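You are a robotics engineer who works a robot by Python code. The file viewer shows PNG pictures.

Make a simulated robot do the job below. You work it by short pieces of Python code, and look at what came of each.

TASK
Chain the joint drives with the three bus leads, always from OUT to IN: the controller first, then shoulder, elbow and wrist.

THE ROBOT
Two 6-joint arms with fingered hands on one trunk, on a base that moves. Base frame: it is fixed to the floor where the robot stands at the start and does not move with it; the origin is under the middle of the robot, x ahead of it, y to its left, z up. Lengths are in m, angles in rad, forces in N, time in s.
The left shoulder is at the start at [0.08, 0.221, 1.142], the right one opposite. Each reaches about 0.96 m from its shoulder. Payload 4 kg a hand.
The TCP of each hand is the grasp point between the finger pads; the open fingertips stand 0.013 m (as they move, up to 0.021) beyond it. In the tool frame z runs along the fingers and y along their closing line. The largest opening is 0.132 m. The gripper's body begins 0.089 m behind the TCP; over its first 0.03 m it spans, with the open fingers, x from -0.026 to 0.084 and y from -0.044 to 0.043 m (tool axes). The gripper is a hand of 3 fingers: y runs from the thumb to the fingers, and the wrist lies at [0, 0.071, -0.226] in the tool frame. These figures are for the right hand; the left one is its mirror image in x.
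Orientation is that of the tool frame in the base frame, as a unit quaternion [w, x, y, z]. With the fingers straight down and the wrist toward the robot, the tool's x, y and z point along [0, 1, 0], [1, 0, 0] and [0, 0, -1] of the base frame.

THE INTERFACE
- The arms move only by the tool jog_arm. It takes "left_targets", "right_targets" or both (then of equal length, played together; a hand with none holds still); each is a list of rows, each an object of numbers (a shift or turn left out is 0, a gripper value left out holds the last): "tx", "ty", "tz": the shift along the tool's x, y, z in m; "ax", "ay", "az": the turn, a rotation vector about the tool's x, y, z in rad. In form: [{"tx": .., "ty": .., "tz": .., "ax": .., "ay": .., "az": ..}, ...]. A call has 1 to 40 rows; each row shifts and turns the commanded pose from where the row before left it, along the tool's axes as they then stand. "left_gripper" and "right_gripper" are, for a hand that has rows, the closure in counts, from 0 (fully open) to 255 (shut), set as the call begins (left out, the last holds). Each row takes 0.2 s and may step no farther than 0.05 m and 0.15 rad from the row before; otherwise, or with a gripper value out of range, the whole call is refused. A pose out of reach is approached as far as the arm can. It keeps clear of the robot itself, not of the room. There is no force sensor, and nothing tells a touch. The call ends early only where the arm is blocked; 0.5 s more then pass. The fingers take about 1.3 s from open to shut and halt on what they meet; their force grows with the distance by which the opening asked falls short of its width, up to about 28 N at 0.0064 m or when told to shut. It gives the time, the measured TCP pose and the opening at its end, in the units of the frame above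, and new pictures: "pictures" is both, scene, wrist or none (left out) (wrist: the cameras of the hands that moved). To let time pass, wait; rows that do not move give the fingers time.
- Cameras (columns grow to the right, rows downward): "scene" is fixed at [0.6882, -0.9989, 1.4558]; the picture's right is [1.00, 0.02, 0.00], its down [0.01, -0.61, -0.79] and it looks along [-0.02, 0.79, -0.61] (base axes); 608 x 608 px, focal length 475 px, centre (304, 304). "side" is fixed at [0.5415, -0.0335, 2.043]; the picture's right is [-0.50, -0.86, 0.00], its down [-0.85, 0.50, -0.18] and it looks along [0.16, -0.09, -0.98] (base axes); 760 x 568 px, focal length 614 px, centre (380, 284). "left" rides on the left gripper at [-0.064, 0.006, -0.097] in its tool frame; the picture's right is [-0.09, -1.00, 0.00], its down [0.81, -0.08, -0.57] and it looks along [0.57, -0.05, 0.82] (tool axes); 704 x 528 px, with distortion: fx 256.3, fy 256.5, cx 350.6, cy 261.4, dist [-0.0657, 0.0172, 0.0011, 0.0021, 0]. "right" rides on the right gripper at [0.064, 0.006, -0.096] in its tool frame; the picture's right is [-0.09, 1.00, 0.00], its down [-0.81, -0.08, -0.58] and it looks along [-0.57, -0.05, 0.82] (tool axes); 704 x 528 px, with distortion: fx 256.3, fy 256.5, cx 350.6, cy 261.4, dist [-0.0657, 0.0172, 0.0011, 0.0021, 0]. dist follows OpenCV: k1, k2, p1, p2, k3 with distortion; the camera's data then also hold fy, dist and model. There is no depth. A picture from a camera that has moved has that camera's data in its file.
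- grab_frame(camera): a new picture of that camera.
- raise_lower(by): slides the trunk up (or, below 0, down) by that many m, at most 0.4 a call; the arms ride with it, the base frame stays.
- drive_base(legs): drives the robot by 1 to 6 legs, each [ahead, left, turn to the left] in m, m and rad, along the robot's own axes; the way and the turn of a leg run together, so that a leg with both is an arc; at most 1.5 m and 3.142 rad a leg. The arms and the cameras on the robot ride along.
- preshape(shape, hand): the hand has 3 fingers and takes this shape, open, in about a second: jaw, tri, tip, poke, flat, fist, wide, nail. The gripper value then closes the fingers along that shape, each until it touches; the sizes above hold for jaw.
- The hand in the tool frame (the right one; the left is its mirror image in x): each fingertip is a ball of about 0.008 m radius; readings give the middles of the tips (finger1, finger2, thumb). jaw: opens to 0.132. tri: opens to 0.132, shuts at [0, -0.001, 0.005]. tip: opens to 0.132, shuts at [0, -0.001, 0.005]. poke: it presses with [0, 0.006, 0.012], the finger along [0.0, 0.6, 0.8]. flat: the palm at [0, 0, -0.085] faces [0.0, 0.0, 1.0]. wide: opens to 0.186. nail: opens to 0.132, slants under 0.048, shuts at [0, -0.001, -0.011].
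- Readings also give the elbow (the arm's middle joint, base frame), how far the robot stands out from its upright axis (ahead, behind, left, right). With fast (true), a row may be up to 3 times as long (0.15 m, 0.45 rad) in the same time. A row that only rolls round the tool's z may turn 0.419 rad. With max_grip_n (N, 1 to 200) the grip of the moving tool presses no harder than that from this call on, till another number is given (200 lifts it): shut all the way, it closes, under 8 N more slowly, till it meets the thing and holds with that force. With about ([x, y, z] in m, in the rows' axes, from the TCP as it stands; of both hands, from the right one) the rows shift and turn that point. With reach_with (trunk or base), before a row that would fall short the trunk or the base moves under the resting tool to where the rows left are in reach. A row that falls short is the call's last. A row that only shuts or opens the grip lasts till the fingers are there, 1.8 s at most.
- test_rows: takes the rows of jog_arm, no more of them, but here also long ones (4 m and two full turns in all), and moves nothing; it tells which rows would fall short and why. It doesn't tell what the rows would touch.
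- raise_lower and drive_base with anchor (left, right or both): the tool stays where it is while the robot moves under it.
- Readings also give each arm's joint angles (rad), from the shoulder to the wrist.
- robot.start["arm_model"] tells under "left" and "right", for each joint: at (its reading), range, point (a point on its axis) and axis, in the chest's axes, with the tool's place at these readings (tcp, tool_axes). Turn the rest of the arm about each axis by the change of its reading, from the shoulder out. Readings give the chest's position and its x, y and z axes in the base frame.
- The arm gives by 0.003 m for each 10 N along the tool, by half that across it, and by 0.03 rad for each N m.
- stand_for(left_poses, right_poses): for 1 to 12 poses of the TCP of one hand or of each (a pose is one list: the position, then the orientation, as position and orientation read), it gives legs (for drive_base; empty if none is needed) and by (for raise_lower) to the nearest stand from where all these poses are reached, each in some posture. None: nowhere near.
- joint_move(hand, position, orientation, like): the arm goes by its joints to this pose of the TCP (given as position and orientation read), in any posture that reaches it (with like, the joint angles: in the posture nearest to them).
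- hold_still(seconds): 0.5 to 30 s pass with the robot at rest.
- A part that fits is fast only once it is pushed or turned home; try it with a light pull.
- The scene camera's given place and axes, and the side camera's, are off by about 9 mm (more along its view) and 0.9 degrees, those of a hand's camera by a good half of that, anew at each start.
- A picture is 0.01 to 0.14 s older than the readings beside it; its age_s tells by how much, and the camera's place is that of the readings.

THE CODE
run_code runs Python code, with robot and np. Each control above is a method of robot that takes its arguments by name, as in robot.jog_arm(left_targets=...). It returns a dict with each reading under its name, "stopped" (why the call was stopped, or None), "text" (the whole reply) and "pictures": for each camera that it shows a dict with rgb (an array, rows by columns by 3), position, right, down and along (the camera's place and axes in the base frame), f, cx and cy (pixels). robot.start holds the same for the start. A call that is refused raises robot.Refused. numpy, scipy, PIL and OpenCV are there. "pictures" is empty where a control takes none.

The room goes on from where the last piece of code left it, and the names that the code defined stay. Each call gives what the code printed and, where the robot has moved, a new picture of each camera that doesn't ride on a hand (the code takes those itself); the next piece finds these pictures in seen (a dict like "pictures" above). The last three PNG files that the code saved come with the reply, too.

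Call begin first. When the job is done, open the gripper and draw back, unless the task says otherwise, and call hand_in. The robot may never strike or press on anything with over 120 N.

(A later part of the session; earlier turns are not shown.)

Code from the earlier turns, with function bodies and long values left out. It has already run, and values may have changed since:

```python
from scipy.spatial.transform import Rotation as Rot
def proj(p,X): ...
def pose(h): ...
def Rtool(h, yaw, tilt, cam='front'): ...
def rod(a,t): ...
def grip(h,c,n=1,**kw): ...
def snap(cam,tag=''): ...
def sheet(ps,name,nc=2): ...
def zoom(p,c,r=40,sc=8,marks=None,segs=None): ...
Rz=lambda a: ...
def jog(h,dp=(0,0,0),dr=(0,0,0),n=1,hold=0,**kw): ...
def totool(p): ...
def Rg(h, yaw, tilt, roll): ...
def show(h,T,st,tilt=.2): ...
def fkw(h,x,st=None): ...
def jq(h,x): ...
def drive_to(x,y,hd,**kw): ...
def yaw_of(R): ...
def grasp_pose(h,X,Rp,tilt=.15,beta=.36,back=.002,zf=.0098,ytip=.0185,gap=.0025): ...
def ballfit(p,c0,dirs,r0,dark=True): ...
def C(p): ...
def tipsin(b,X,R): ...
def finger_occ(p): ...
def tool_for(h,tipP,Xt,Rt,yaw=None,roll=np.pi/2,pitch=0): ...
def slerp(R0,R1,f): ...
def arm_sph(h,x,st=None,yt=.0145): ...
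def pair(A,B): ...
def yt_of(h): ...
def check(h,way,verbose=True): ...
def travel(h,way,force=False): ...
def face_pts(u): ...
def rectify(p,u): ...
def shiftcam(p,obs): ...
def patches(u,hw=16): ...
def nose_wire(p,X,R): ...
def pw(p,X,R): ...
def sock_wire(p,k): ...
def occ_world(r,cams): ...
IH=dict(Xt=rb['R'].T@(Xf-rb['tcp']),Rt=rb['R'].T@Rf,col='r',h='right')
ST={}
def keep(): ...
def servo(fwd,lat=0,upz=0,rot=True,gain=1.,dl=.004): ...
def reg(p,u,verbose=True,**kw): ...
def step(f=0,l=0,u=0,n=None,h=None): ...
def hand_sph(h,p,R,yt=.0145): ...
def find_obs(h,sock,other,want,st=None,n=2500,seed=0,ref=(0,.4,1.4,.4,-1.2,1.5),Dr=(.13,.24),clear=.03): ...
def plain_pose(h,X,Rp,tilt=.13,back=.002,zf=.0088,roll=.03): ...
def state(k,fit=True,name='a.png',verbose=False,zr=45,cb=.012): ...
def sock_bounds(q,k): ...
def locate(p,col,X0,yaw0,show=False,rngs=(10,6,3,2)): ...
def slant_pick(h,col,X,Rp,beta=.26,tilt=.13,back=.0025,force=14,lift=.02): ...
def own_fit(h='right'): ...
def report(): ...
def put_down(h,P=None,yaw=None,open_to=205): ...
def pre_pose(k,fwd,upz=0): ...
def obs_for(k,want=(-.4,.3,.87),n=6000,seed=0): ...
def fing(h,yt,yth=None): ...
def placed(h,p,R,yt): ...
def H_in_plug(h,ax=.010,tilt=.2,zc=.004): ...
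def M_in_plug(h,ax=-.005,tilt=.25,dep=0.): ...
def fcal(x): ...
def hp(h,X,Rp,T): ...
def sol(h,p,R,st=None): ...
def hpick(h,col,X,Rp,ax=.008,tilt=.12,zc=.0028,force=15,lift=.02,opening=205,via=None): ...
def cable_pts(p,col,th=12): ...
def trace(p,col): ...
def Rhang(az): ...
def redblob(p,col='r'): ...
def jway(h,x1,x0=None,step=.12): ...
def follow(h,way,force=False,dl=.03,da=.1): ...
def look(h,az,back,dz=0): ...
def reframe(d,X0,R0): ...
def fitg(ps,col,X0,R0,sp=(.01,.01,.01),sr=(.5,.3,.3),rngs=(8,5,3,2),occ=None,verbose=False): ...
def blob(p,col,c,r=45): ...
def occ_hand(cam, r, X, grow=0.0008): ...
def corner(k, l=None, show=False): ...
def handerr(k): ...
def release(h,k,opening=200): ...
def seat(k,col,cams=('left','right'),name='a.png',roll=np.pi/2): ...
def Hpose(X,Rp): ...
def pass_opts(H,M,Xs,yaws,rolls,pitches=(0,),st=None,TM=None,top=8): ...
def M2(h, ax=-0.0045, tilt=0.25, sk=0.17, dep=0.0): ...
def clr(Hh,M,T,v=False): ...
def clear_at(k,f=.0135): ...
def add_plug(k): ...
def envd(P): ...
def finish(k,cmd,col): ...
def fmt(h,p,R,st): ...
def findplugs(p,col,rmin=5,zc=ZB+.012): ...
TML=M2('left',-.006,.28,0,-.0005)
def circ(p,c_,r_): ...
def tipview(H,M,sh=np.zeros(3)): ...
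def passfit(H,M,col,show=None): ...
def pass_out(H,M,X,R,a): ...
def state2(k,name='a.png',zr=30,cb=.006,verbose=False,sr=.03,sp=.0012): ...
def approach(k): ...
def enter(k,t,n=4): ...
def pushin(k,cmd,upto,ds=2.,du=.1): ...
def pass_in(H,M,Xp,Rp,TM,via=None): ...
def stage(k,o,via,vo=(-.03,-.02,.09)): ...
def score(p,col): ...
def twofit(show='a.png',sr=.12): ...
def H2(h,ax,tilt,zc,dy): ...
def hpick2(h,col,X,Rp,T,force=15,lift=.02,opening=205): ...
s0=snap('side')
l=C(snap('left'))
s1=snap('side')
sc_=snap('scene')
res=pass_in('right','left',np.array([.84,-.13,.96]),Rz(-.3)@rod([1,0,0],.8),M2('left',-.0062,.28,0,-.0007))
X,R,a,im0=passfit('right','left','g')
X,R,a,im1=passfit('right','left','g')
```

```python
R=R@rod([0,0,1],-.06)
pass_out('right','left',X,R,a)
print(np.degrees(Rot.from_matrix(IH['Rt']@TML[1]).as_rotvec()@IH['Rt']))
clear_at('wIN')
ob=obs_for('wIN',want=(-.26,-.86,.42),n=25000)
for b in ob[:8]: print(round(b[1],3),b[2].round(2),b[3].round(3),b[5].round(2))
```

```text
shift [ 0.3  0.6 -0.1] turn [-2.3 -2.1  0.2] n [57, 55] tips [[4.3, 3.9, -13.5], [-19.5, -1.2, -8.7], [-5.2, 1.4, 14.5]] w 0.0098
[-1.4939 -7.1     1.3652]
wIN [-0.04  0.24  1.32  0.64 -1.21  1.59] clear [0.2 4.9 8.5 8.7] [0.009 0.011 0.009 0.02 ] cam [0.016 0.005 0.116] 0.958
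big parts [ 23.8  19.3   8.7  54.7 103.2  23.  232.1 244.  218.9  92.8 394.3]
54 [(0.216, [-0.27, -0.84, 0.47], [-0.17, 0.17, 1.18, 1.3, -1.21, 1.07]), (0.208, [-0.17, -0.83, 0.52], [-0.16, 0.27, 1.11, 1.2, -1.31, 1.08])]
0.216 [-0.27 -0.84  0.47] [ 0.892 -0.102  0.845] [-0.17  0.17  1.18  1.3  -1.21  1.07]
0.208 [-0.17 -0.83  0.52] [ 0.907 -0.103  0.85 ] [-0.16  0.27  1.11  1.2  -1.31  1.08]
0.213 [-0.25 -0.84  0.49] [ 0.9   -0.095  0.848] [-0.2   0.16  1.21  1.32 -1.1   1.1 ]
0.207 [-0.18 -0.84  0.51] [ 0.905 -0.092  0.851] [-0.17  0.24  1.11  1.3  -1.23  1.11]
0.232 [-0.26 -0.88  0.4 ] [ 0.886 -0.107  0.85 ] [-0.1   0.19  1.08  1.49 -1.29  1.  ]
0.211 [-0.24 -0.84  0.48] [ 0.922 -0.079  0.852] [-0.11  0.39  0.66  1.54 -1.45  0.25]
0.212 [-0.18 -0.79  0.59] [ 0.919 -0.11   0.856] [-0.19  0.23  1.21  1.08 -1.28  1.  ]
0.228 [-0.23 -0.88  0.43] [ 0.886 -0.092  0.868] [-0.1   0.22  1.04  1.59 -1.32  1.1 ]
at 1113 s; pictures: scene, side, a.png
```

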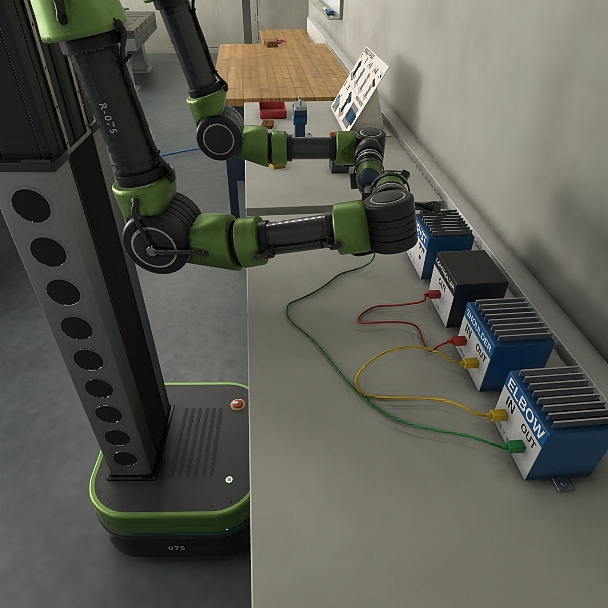

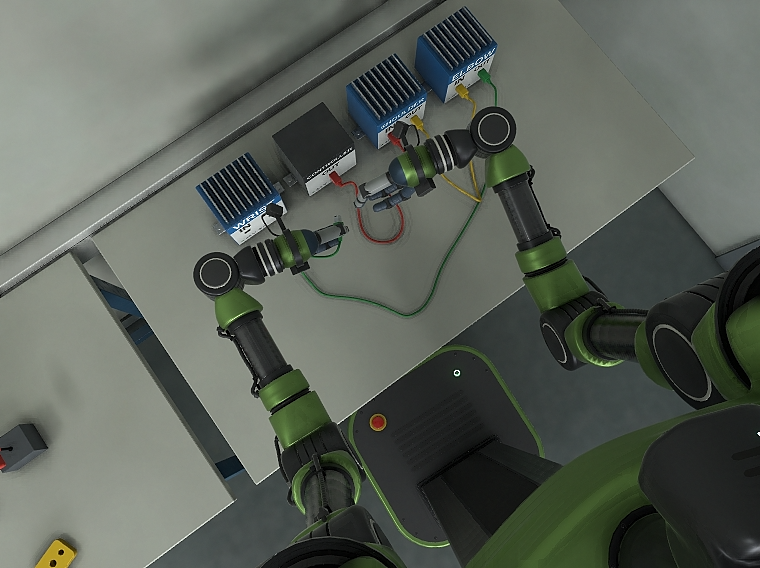

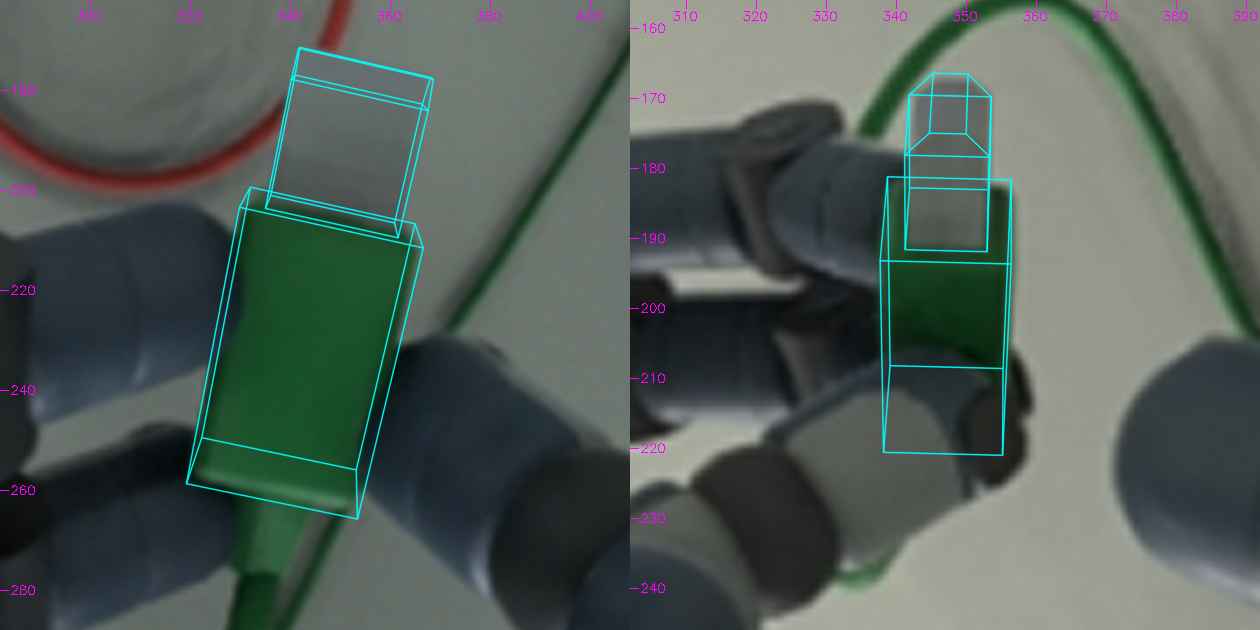

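```python
import inspect
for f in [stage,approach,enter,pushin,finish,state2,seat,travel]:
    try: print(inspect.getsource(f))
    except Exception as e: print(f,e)
print(pose('left'),pose('right'))
print(IH)
print(ob[0])
```

```text
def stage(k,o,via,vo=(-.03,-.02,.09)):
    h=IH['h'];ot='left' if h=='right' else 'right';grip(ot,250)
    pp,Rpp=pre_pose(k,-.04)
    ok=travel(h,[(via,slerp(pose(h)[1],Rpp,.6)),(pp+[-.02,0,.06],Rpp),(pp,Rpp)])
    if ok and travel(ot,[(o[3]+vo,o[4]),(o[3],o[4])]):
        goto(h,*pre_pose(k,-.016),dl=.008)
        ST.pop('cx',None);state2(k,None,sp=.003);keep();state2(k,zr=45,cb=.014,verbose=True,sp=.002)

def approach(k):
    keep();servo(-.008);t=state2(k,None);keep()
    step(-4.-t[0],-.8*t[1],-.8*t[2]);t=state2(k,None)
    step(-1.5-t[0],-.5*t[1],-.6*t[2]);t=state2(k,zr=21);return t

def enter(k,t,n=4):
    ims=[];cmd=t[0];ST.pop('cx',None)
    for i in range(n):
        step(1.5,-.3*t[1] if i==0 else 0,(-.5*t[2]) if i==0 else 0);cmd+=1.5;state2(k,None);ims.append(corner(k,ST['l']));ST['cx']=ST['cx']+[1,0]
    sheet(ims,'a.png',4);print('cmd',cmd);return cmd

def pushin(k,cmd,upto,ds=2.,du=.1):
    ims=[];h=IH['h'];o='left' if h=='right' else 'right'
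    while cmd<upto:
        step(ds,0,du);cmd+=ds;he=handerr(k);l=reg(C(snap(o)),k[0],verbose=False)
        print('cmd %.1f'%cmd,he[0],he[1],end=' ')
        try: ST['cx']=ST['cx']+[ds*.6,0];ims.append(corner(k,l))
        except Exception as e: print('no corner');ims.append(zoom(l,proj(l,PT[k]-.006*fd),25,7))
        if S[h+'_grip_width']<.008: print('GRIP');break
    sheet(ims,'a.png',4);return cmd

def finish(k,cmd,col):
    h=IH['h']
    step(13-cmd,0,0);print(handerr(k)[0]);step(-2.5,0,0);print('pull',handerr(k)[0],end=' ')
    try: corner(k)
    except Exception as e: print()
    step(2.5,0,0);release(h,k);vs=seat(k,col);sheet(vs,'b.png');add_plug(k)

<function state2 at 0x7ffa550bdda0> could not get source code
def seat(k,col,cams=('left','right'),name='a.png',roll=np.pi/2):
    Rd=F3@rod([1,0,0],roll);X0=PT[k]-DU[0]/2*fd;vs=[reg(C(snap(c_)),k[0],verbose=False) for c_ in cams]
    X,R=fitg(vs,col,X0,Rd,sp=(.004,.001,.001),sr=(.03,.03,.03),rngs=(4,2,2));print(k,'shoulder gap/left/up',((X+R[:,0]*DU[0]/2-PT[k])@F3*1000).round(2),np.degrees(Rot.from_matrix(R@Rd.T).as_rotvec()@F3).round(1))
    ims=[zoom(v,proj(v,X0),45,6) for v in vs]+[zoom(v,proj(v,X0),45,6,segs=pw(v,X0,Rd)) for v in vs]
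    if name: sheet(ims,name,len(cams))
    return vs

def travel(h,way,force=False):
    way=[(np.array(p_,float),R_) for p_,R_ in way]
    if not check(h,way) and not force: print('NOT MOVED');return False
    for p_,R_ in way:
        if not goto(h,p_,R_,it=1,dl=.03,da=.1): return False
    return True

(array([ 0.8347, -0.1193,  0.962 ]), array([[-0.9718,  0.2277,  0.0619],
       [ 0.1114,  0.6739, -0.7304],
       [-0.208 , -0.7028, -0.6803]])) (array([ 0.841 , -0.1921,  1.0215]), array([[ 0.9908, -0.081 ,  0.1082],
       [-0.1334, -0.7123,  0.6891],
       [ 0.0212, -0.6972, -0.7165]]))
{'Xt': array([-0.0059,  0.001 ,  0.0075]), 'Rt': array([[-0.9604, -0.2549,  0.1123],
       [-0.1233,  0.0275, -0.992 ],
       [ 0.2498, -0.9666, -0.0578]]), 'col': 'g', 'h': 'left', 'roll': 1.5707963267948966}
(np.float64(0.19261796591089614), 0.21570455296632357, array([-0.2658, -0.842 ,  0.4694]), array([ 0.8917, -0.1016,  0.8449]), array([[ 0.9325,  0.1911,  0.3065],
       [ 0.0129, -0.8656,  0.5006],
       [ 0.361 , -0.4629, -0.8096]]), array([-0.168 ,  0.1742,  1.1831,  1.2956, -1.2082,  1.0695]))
at 1113 s; pictures: none, as the robot has not moved
```

```python
stage('wIN',ob[0],(.86,-.04,.96))
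print(pose('left'),pose('right'))
```

```text
left path: env 0.025 other 0.049 joint 0.34 j6 1.24 [-0.05  0.09  1.51  0.63 -1.24  1.63]
right path: env 0.024 other 0.039 joint 0.48 j6 1.21 [-0.17  0.17  1.18  1.3  -1.21  1.07]
tip [-13.73   3.3   -2.74] deg [-0.9  0.3 -0.6] slip [ 0.   0.2 -1.5] cam [ 0.3 -0.1 -0.2] bias -0.30 w 0.0098 n [55, 49]
reg left 109 med px 0.10 [-0.2  4.6 -1.3 -6.2 -5.6 -4.3]
reg right 161 med px 0.07 [ 1.   1.6 -2.7 -1.7  1.8 -3.7]
tip [-13.68   3.3   -2.79] deg [-1.1  0.3 -0.5] slip [-0.  -0.  -0.1] cam [ 0.3 -0.1 -0.1] bias -0.31 w 0.0098 n [56, 50]
(array([0.913 , 0.0243, 0.8487]), array([[-0.9421, -0.2273,  0.2464],
       [-0.214 ,  0.9736,  0.0799],
       [-0.258 ,  0.0226, -0.9659]])) (array([ 0.8913, -0.1015,  0.8434]), array([[ 0.9307,  0.1927,  0.3108],
       [ 0.0124, -0.866 ,  0.4998],
       [ 0.3655, -0.4613, -0.8085]]))
at 1125 s; pictures: scene, side, a.png
```

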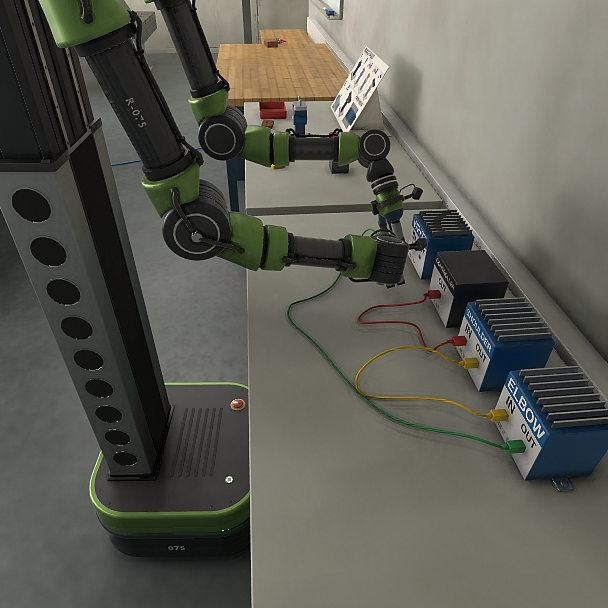

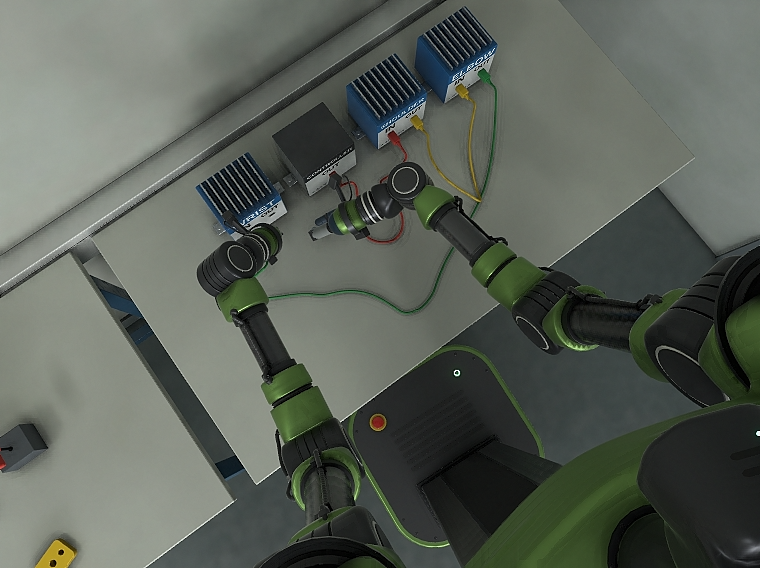

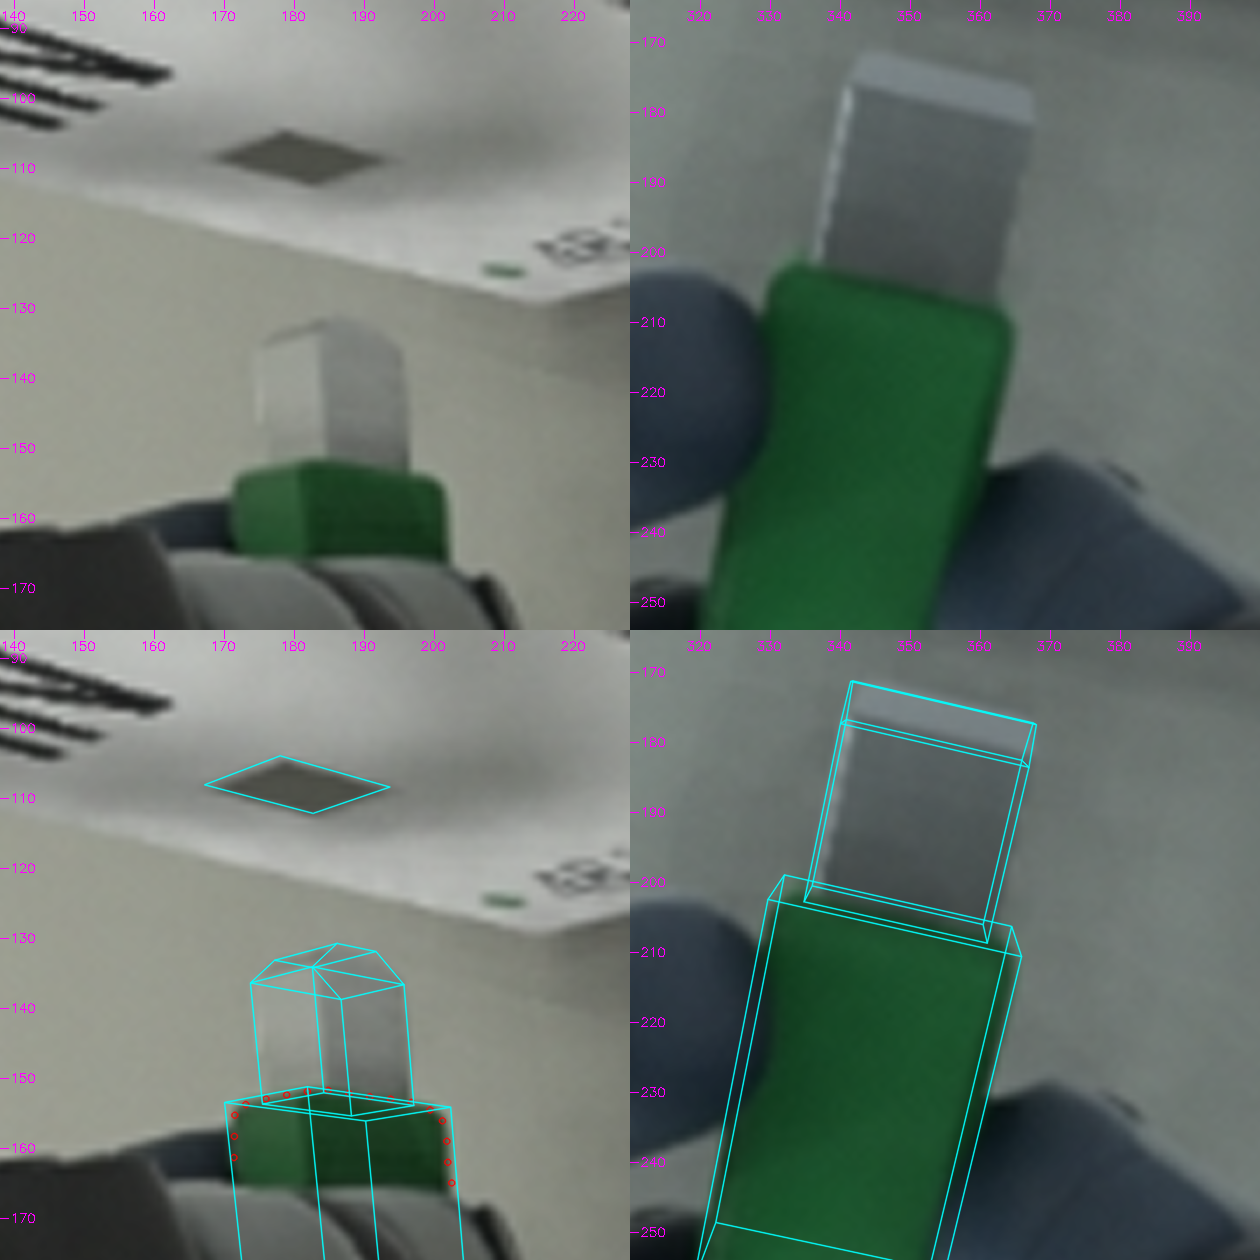

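```python
t=approach('wIN');print(t)
```

```text
tip [-7.73 -1.77  1.01] deg [-0.  -0.3 -0.5] slip [0.  0.  0.1] cam [ 0.3 -0.1 -0.1] bias -0.38 w 0.0098 n [57, 47]
tip [-4.66 -1.2  -0.01] deg [-0.2 -0.1 -0.5] slip [ 0.3 -0.   0.8] cam [ 1.3 -0.1  0. ] bias -0.47 w 0.0098 n [56, 48]
tip [-1.24  0.71  0.95] deg [-0.1 -0.6 -0.5] slip [ 0.3 -0.   0.5] cam [ 0.8 -0.1 -0.1] bias -0.42 w 0.0098 n [57, 45]
[-1.2447  0.7098  0.9498]
at 1129 s; pictures: scene, side, a.png
```

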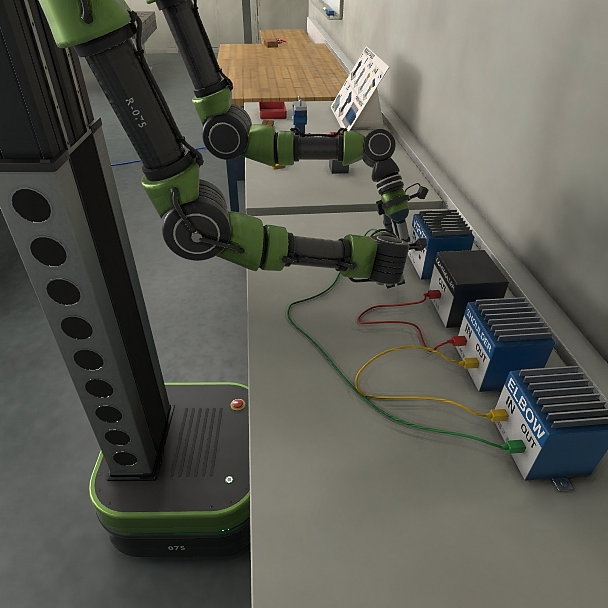

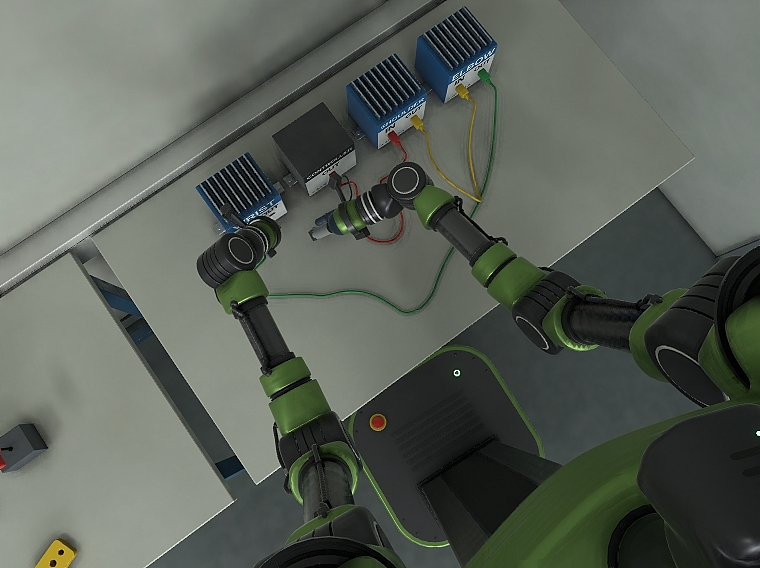

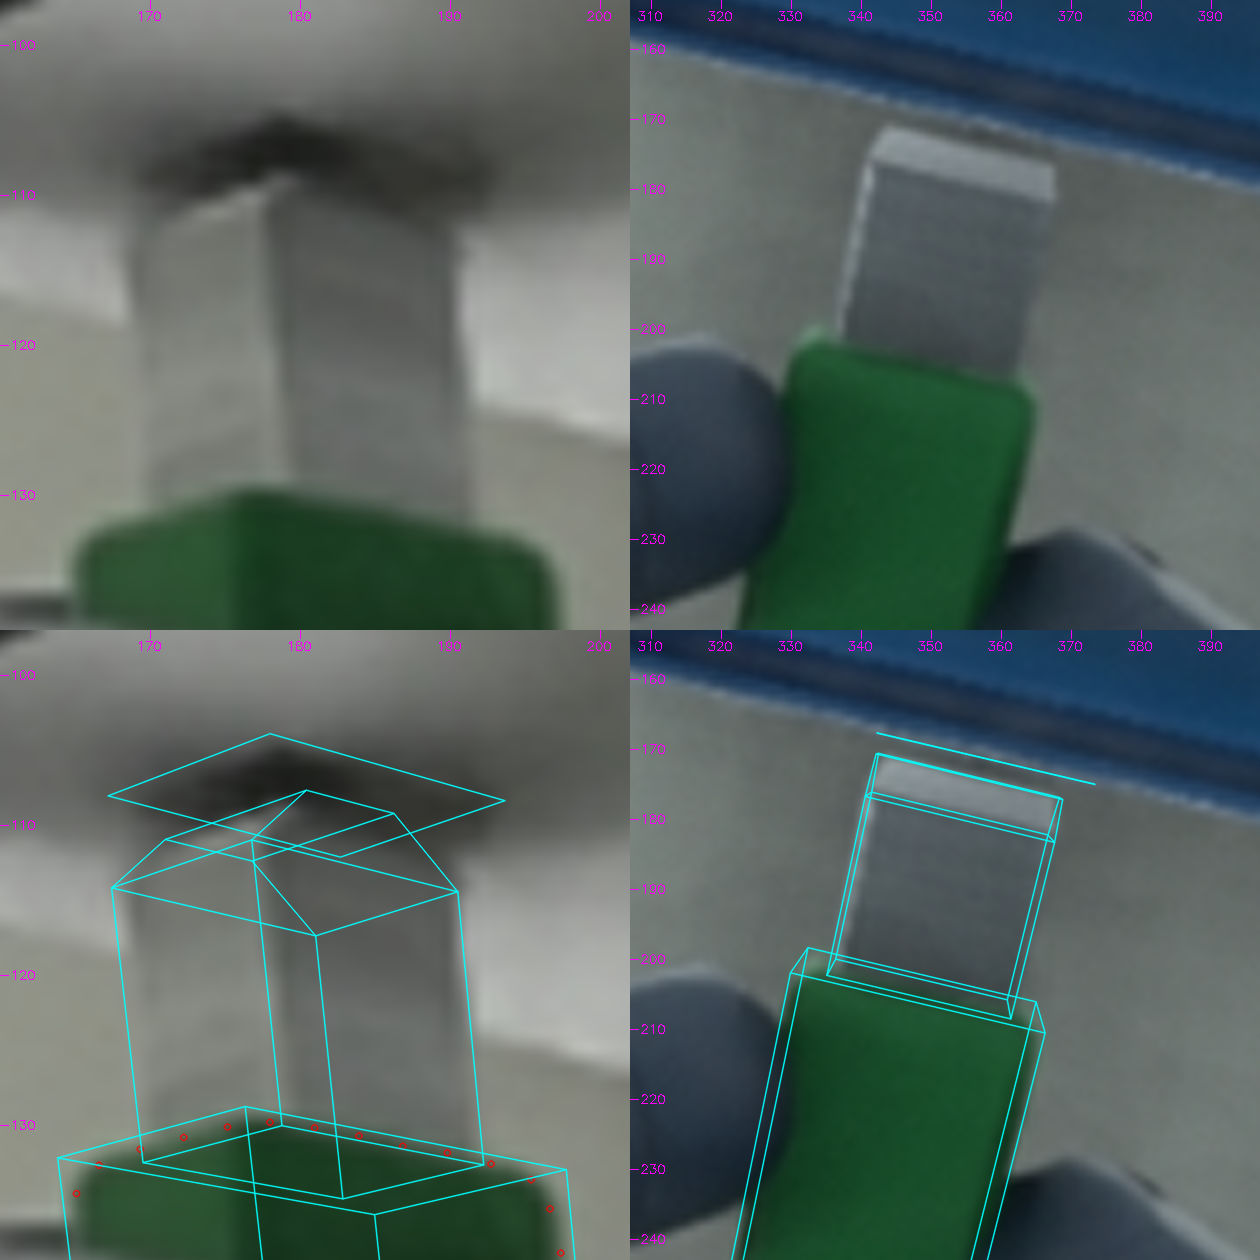

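```python
step(0,-.4,-.5);t=state2('wIN',zr=21);print(t)
```

```text
tip [-1.53 -0.91 -0.75] deg [-0.1  0.  -0.6] slip [ 0.2 -0.   0.1] cam [ 0.7 -0.2 -0.2] bias -0.33 w 0.0098 n [56, 45]
[-1.5297 -0.9092 -0.7496]
at 1130 s; pictures: scene, side, a.png
```

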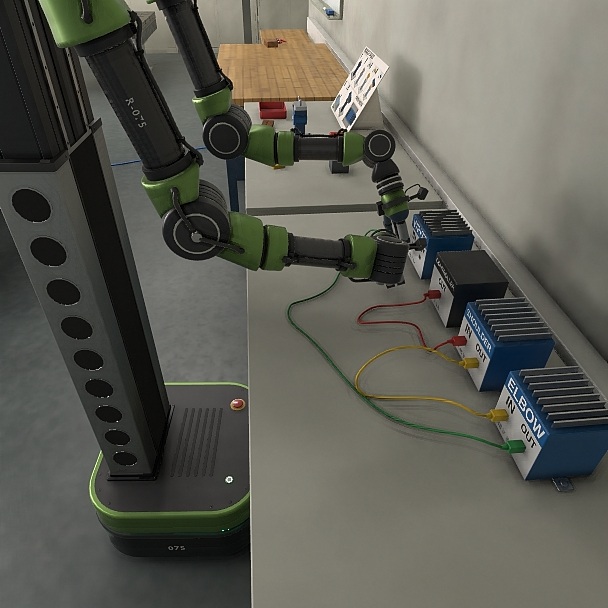

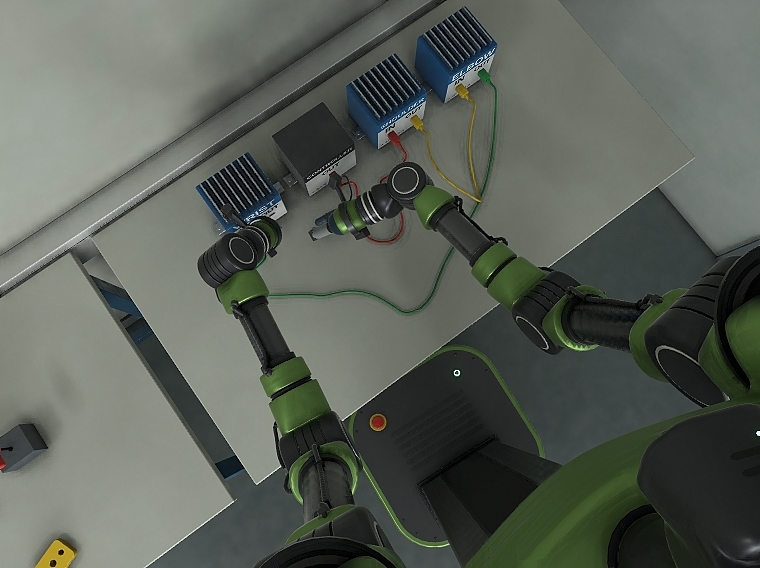

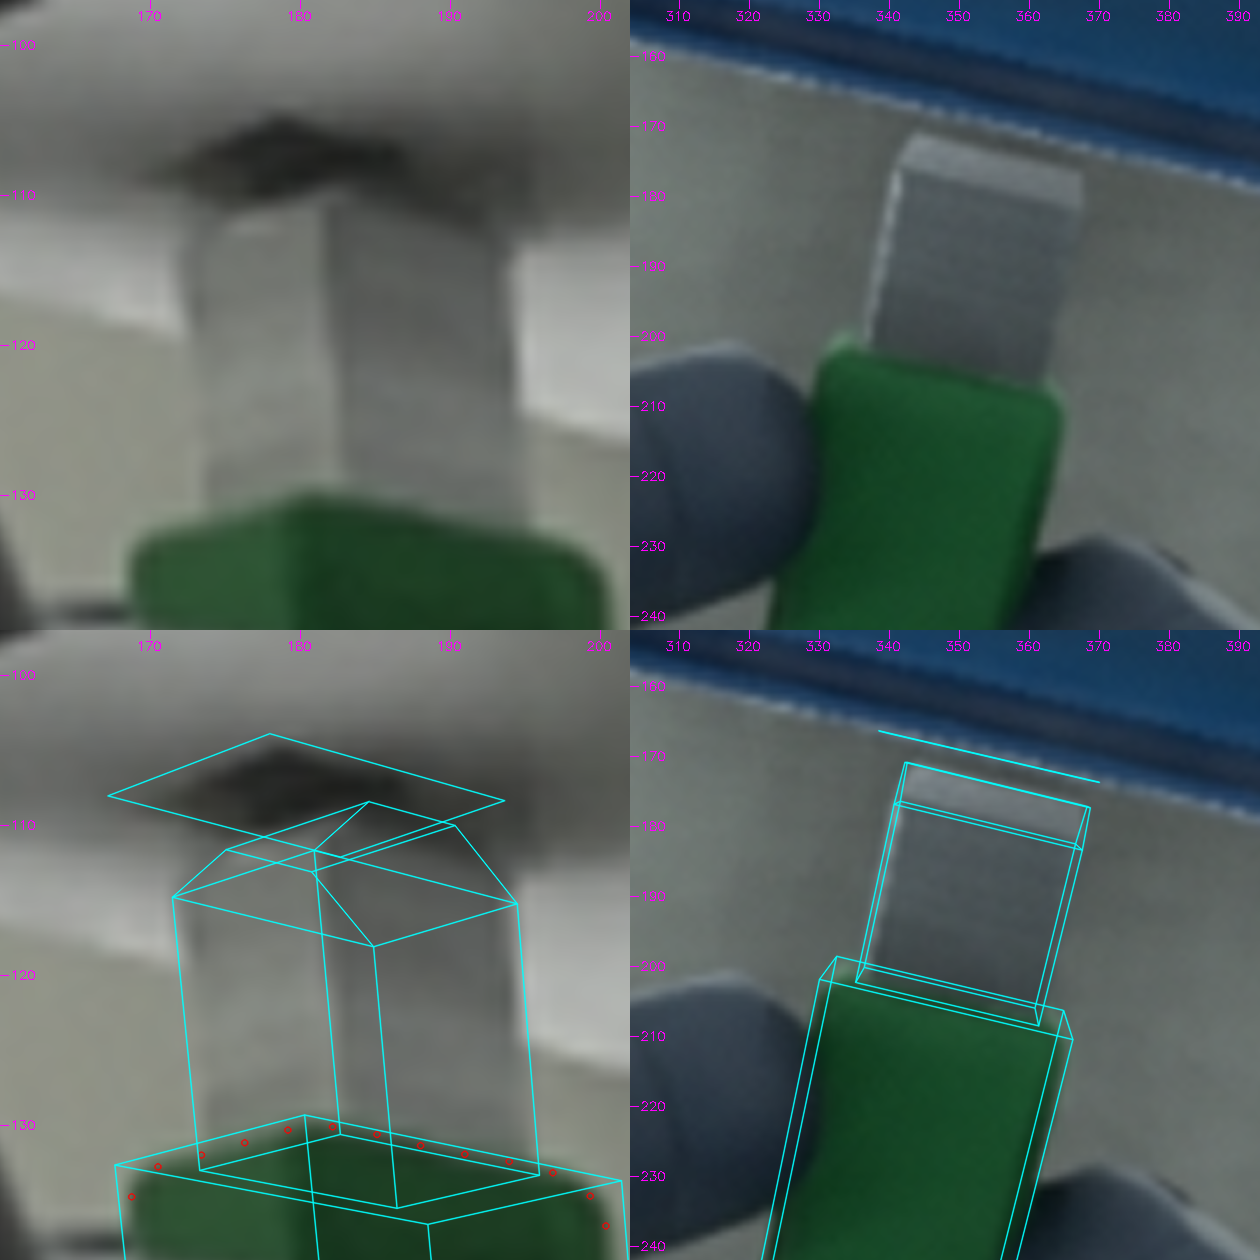

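```python
step(0.2,.2,.15);t=state2('wIN',zr=21);print(t)
```

```text
tip [-1.49 -0.75 -0.7 ] deg [-0.2  0.4 -0.6] slip [ 0.2 -0.1  0.2] cam [ 0.8 -0.2 -0.1] bias -0.35 w 0.0098 n [57, 45]
[-1.4949 -0.7458 -0.6976]
at 1131 s; pictures: scene, side, a.png
```

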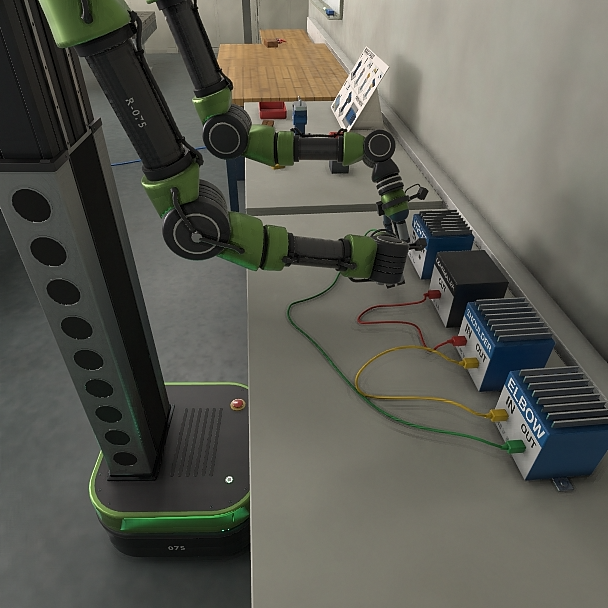

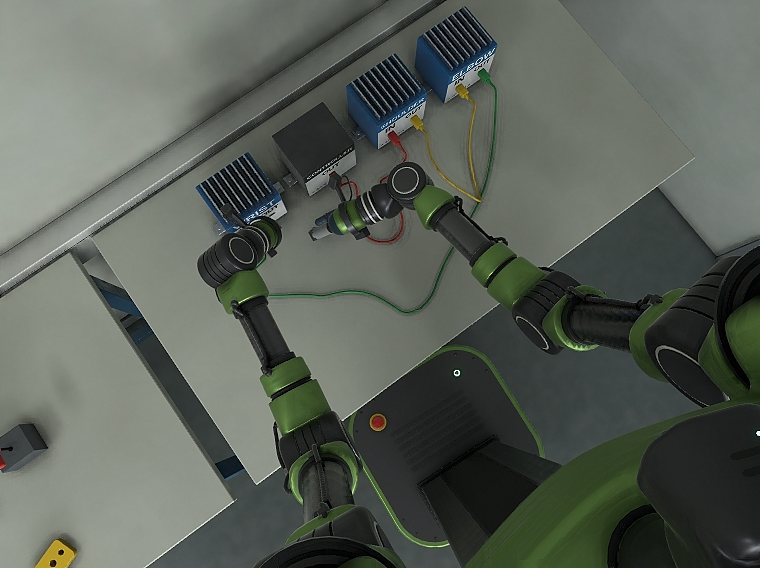

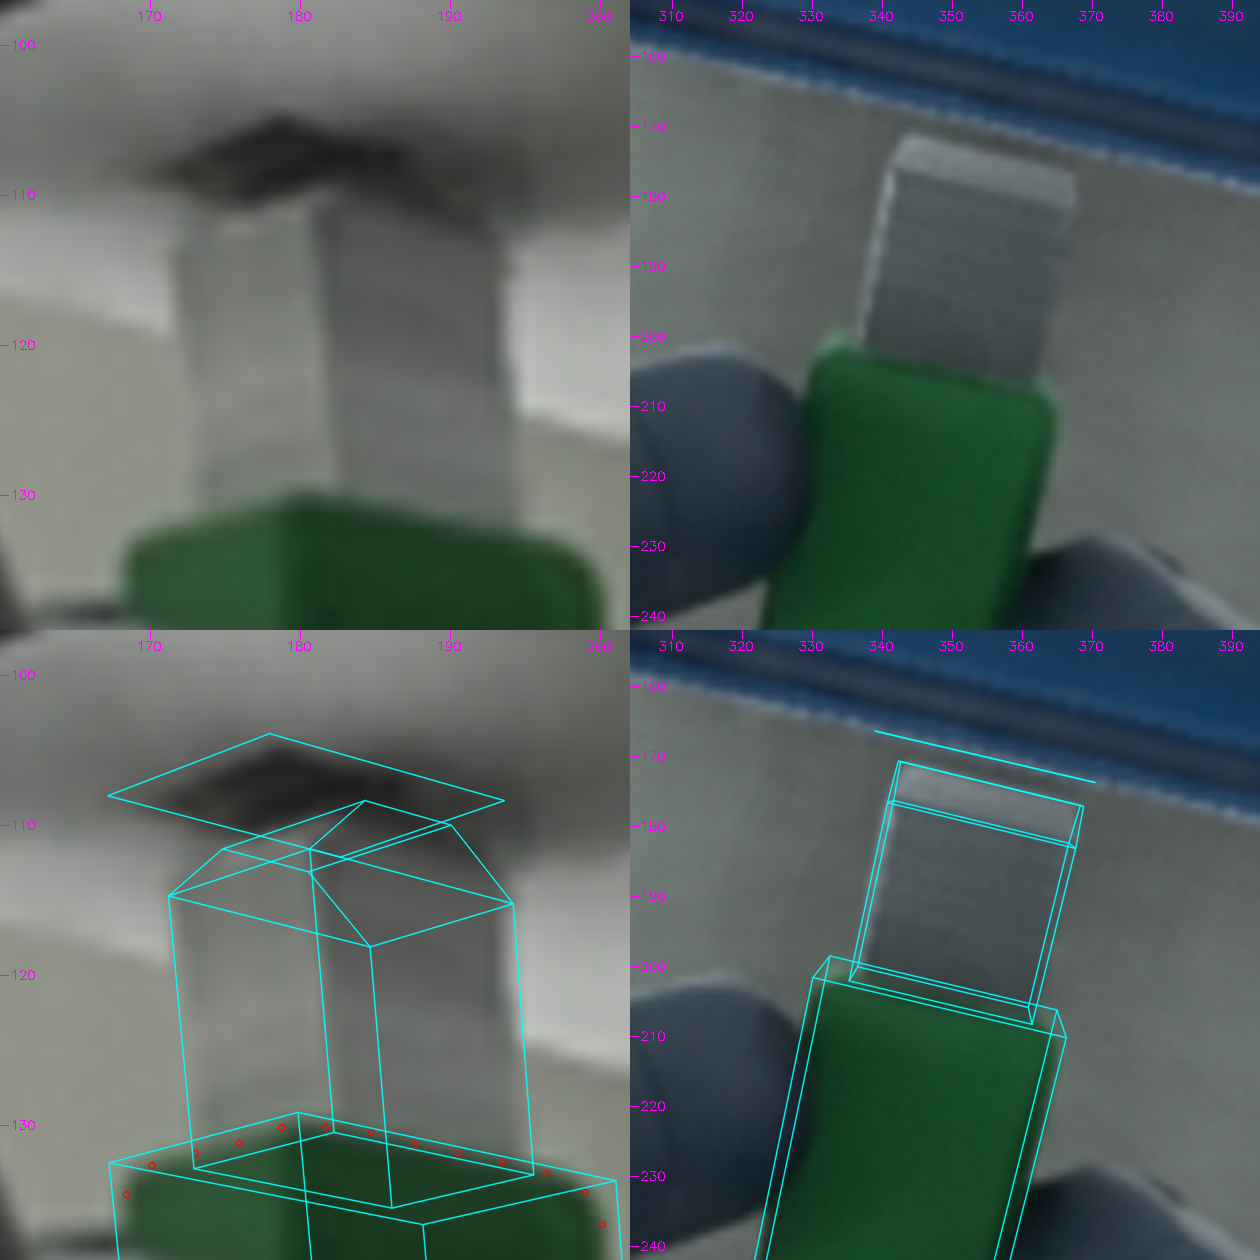

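```python
step(0.7,.15,.15);t=state2('wIN',zr=21);print(t)
```

```text
tip [-0.83  0.32  0.31] deg [-0.2 -0.7 -0.2] slip [ 0.4 -0.   0.7] cam [ 0.3 -0.   0. ] bias -0.43 w 0.0098 n [55, 43]
[-0.8273  0.3156  0.3075]
at 1132 s; pictures: scene, side, a.png
```

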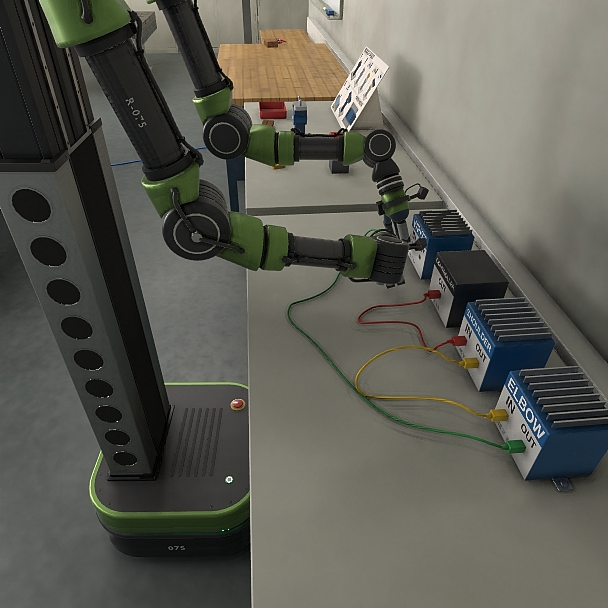

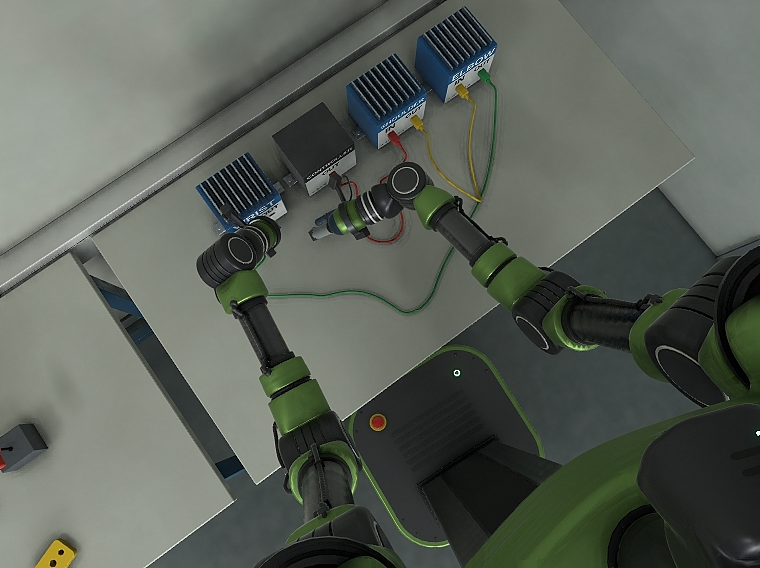

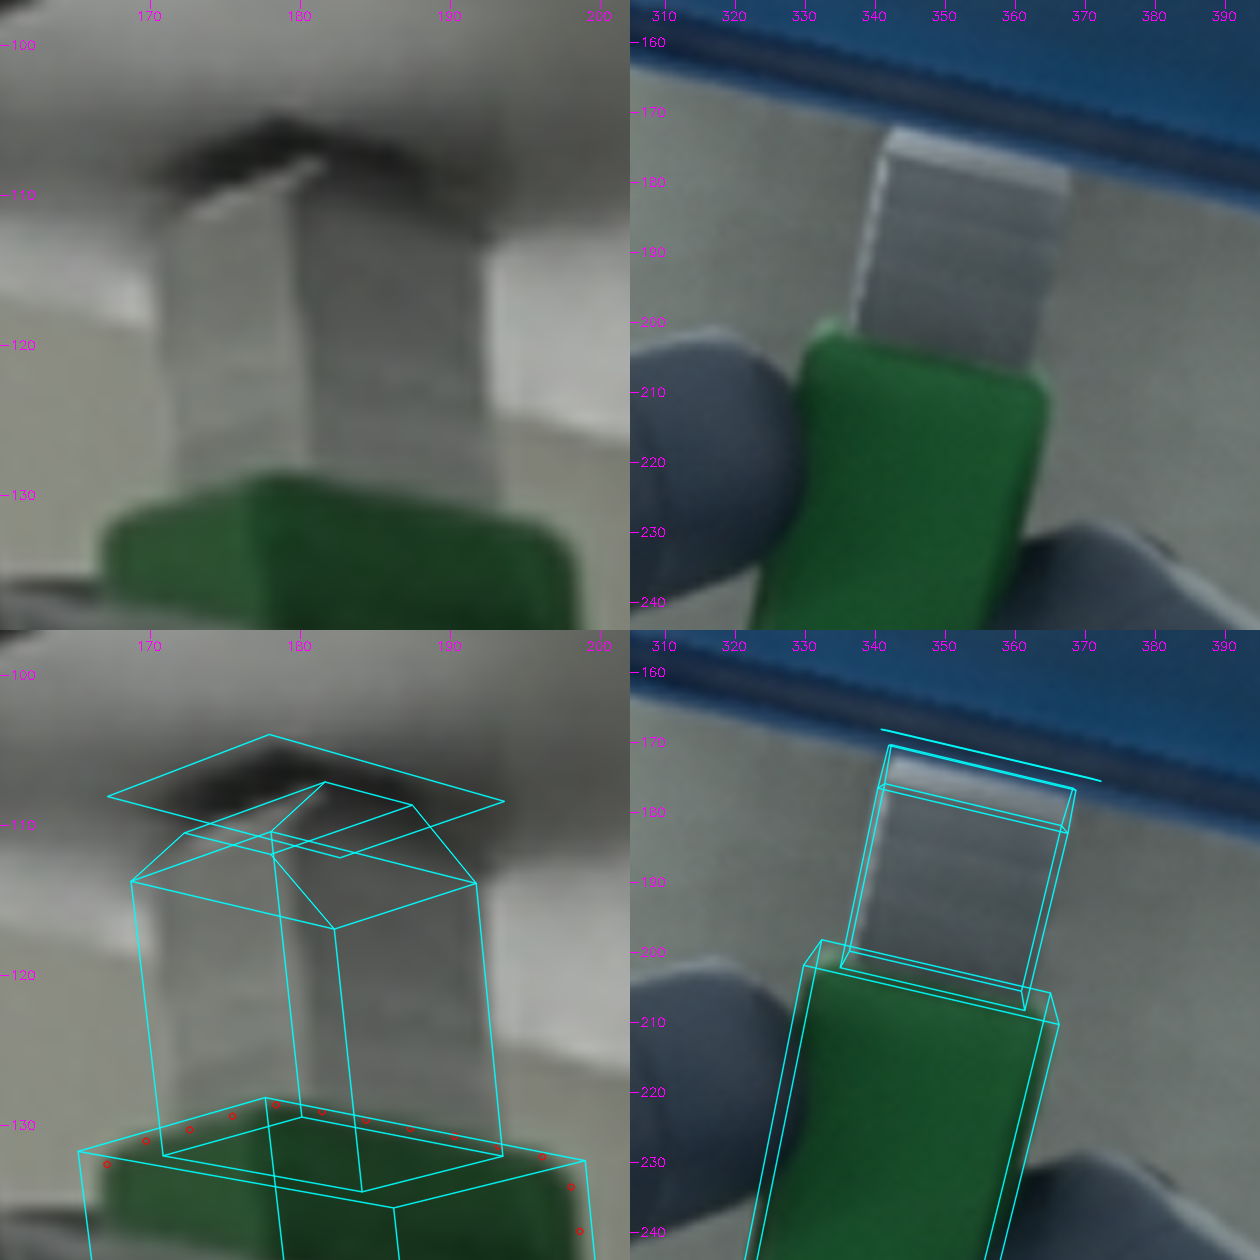

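```python
cmd=enter('wIN',np.array([t[0],0,0]))
```

```text
tip [ 1.31 -0.42 -0.14] deg [-0.1  0.2 -1.1] slip [ 0.3 -0.1  0.6] cam [ 1.5 -0.2 -0. ] bias -0.42 w 0.0098 n [56, 44]
depth 0.99 up 0.23 n 13 tcp [-34.4  -5.3   8.1] 0.0098
tip [ 2.19 -0.79  0.33] deg [-0.2  0.1 -1.8] slip [ 0.2 -0.2  0.4] cam [ 1.3 -0.2 -0.1] bias -0.41 w 0.0098 n [56, 43]
depth 2.04 up 0.14 n 13 tcp [-32.9  -5.8   8.5] 0.0098
tip [ 2.83 -1.12  0.89] deg [-0.2 -0.4 -1.7] slip [ 0.1 -0.2  0.6] cam [ 0.1 -0.   0. ] bias -0.38 w 0.0098 n [56, 44]
depth 3.13 up 0.10 n 14 tcp [-31.3  -5.9   9.5] 0.0098
tip [ 3.52 -0.7   0.51] deg [-0.2  0.7 -1.4] slip [ 0.  -0.1  0.3] cam [ 0.9 -0.2 -0.1] bias -0.34 w 0.0098 n [55, 41]
depth 3.64 up 0.29 n 14 tcp [-30.9  -6.    9.7] 0.0098
cmd 5.172728627688898
at 1136 s; pictures: scene, side, a.png
```

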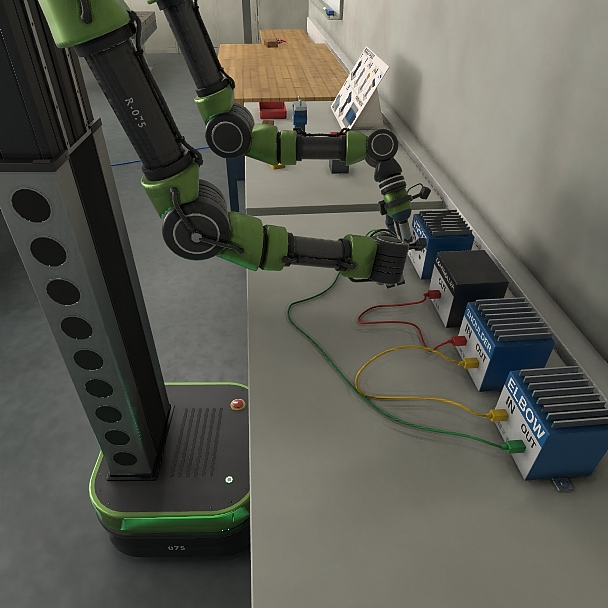

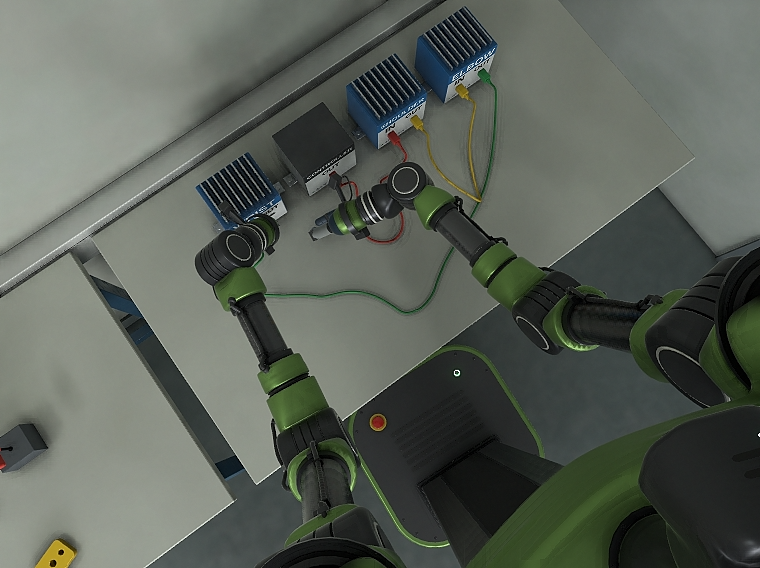

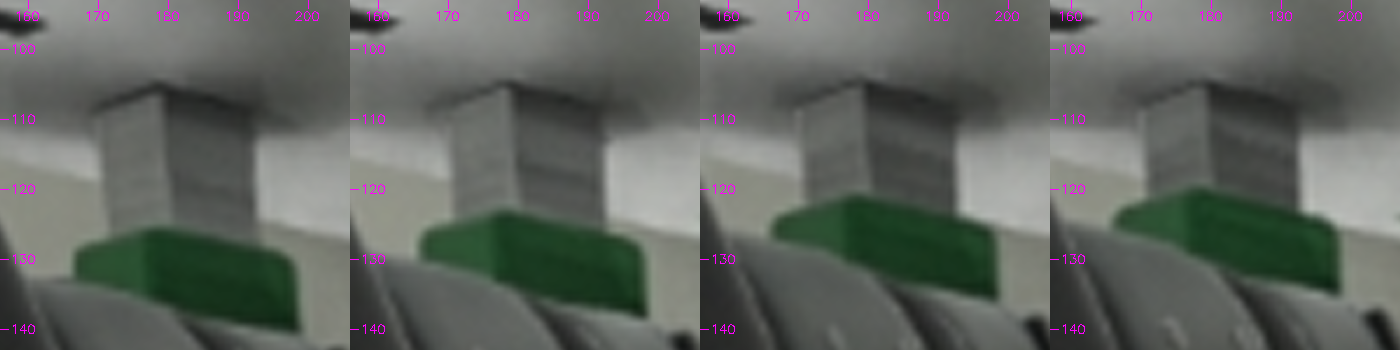

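```python
cmd=pushin('wIN',cmd,8);print(ST['cx'][0]+13.5)
```

```text
cmd 7.2 [ 5.  -2.8  1.7] [ 0.   0.  -0.3] depth 5.65 up 0.48 n 13 tcp [-28.7  -5.1   8.8] 0.0098
cmd 9.2 [ 6.7 -3.1  2.2] [ 0.2  0.  -0.3] depth 6.63 up 0.34 n 14 tcp [-27.1  -5.4   9.3] 0.0099
6.625520183456378
at 1139 s; pictures: scene, side, a.png
```

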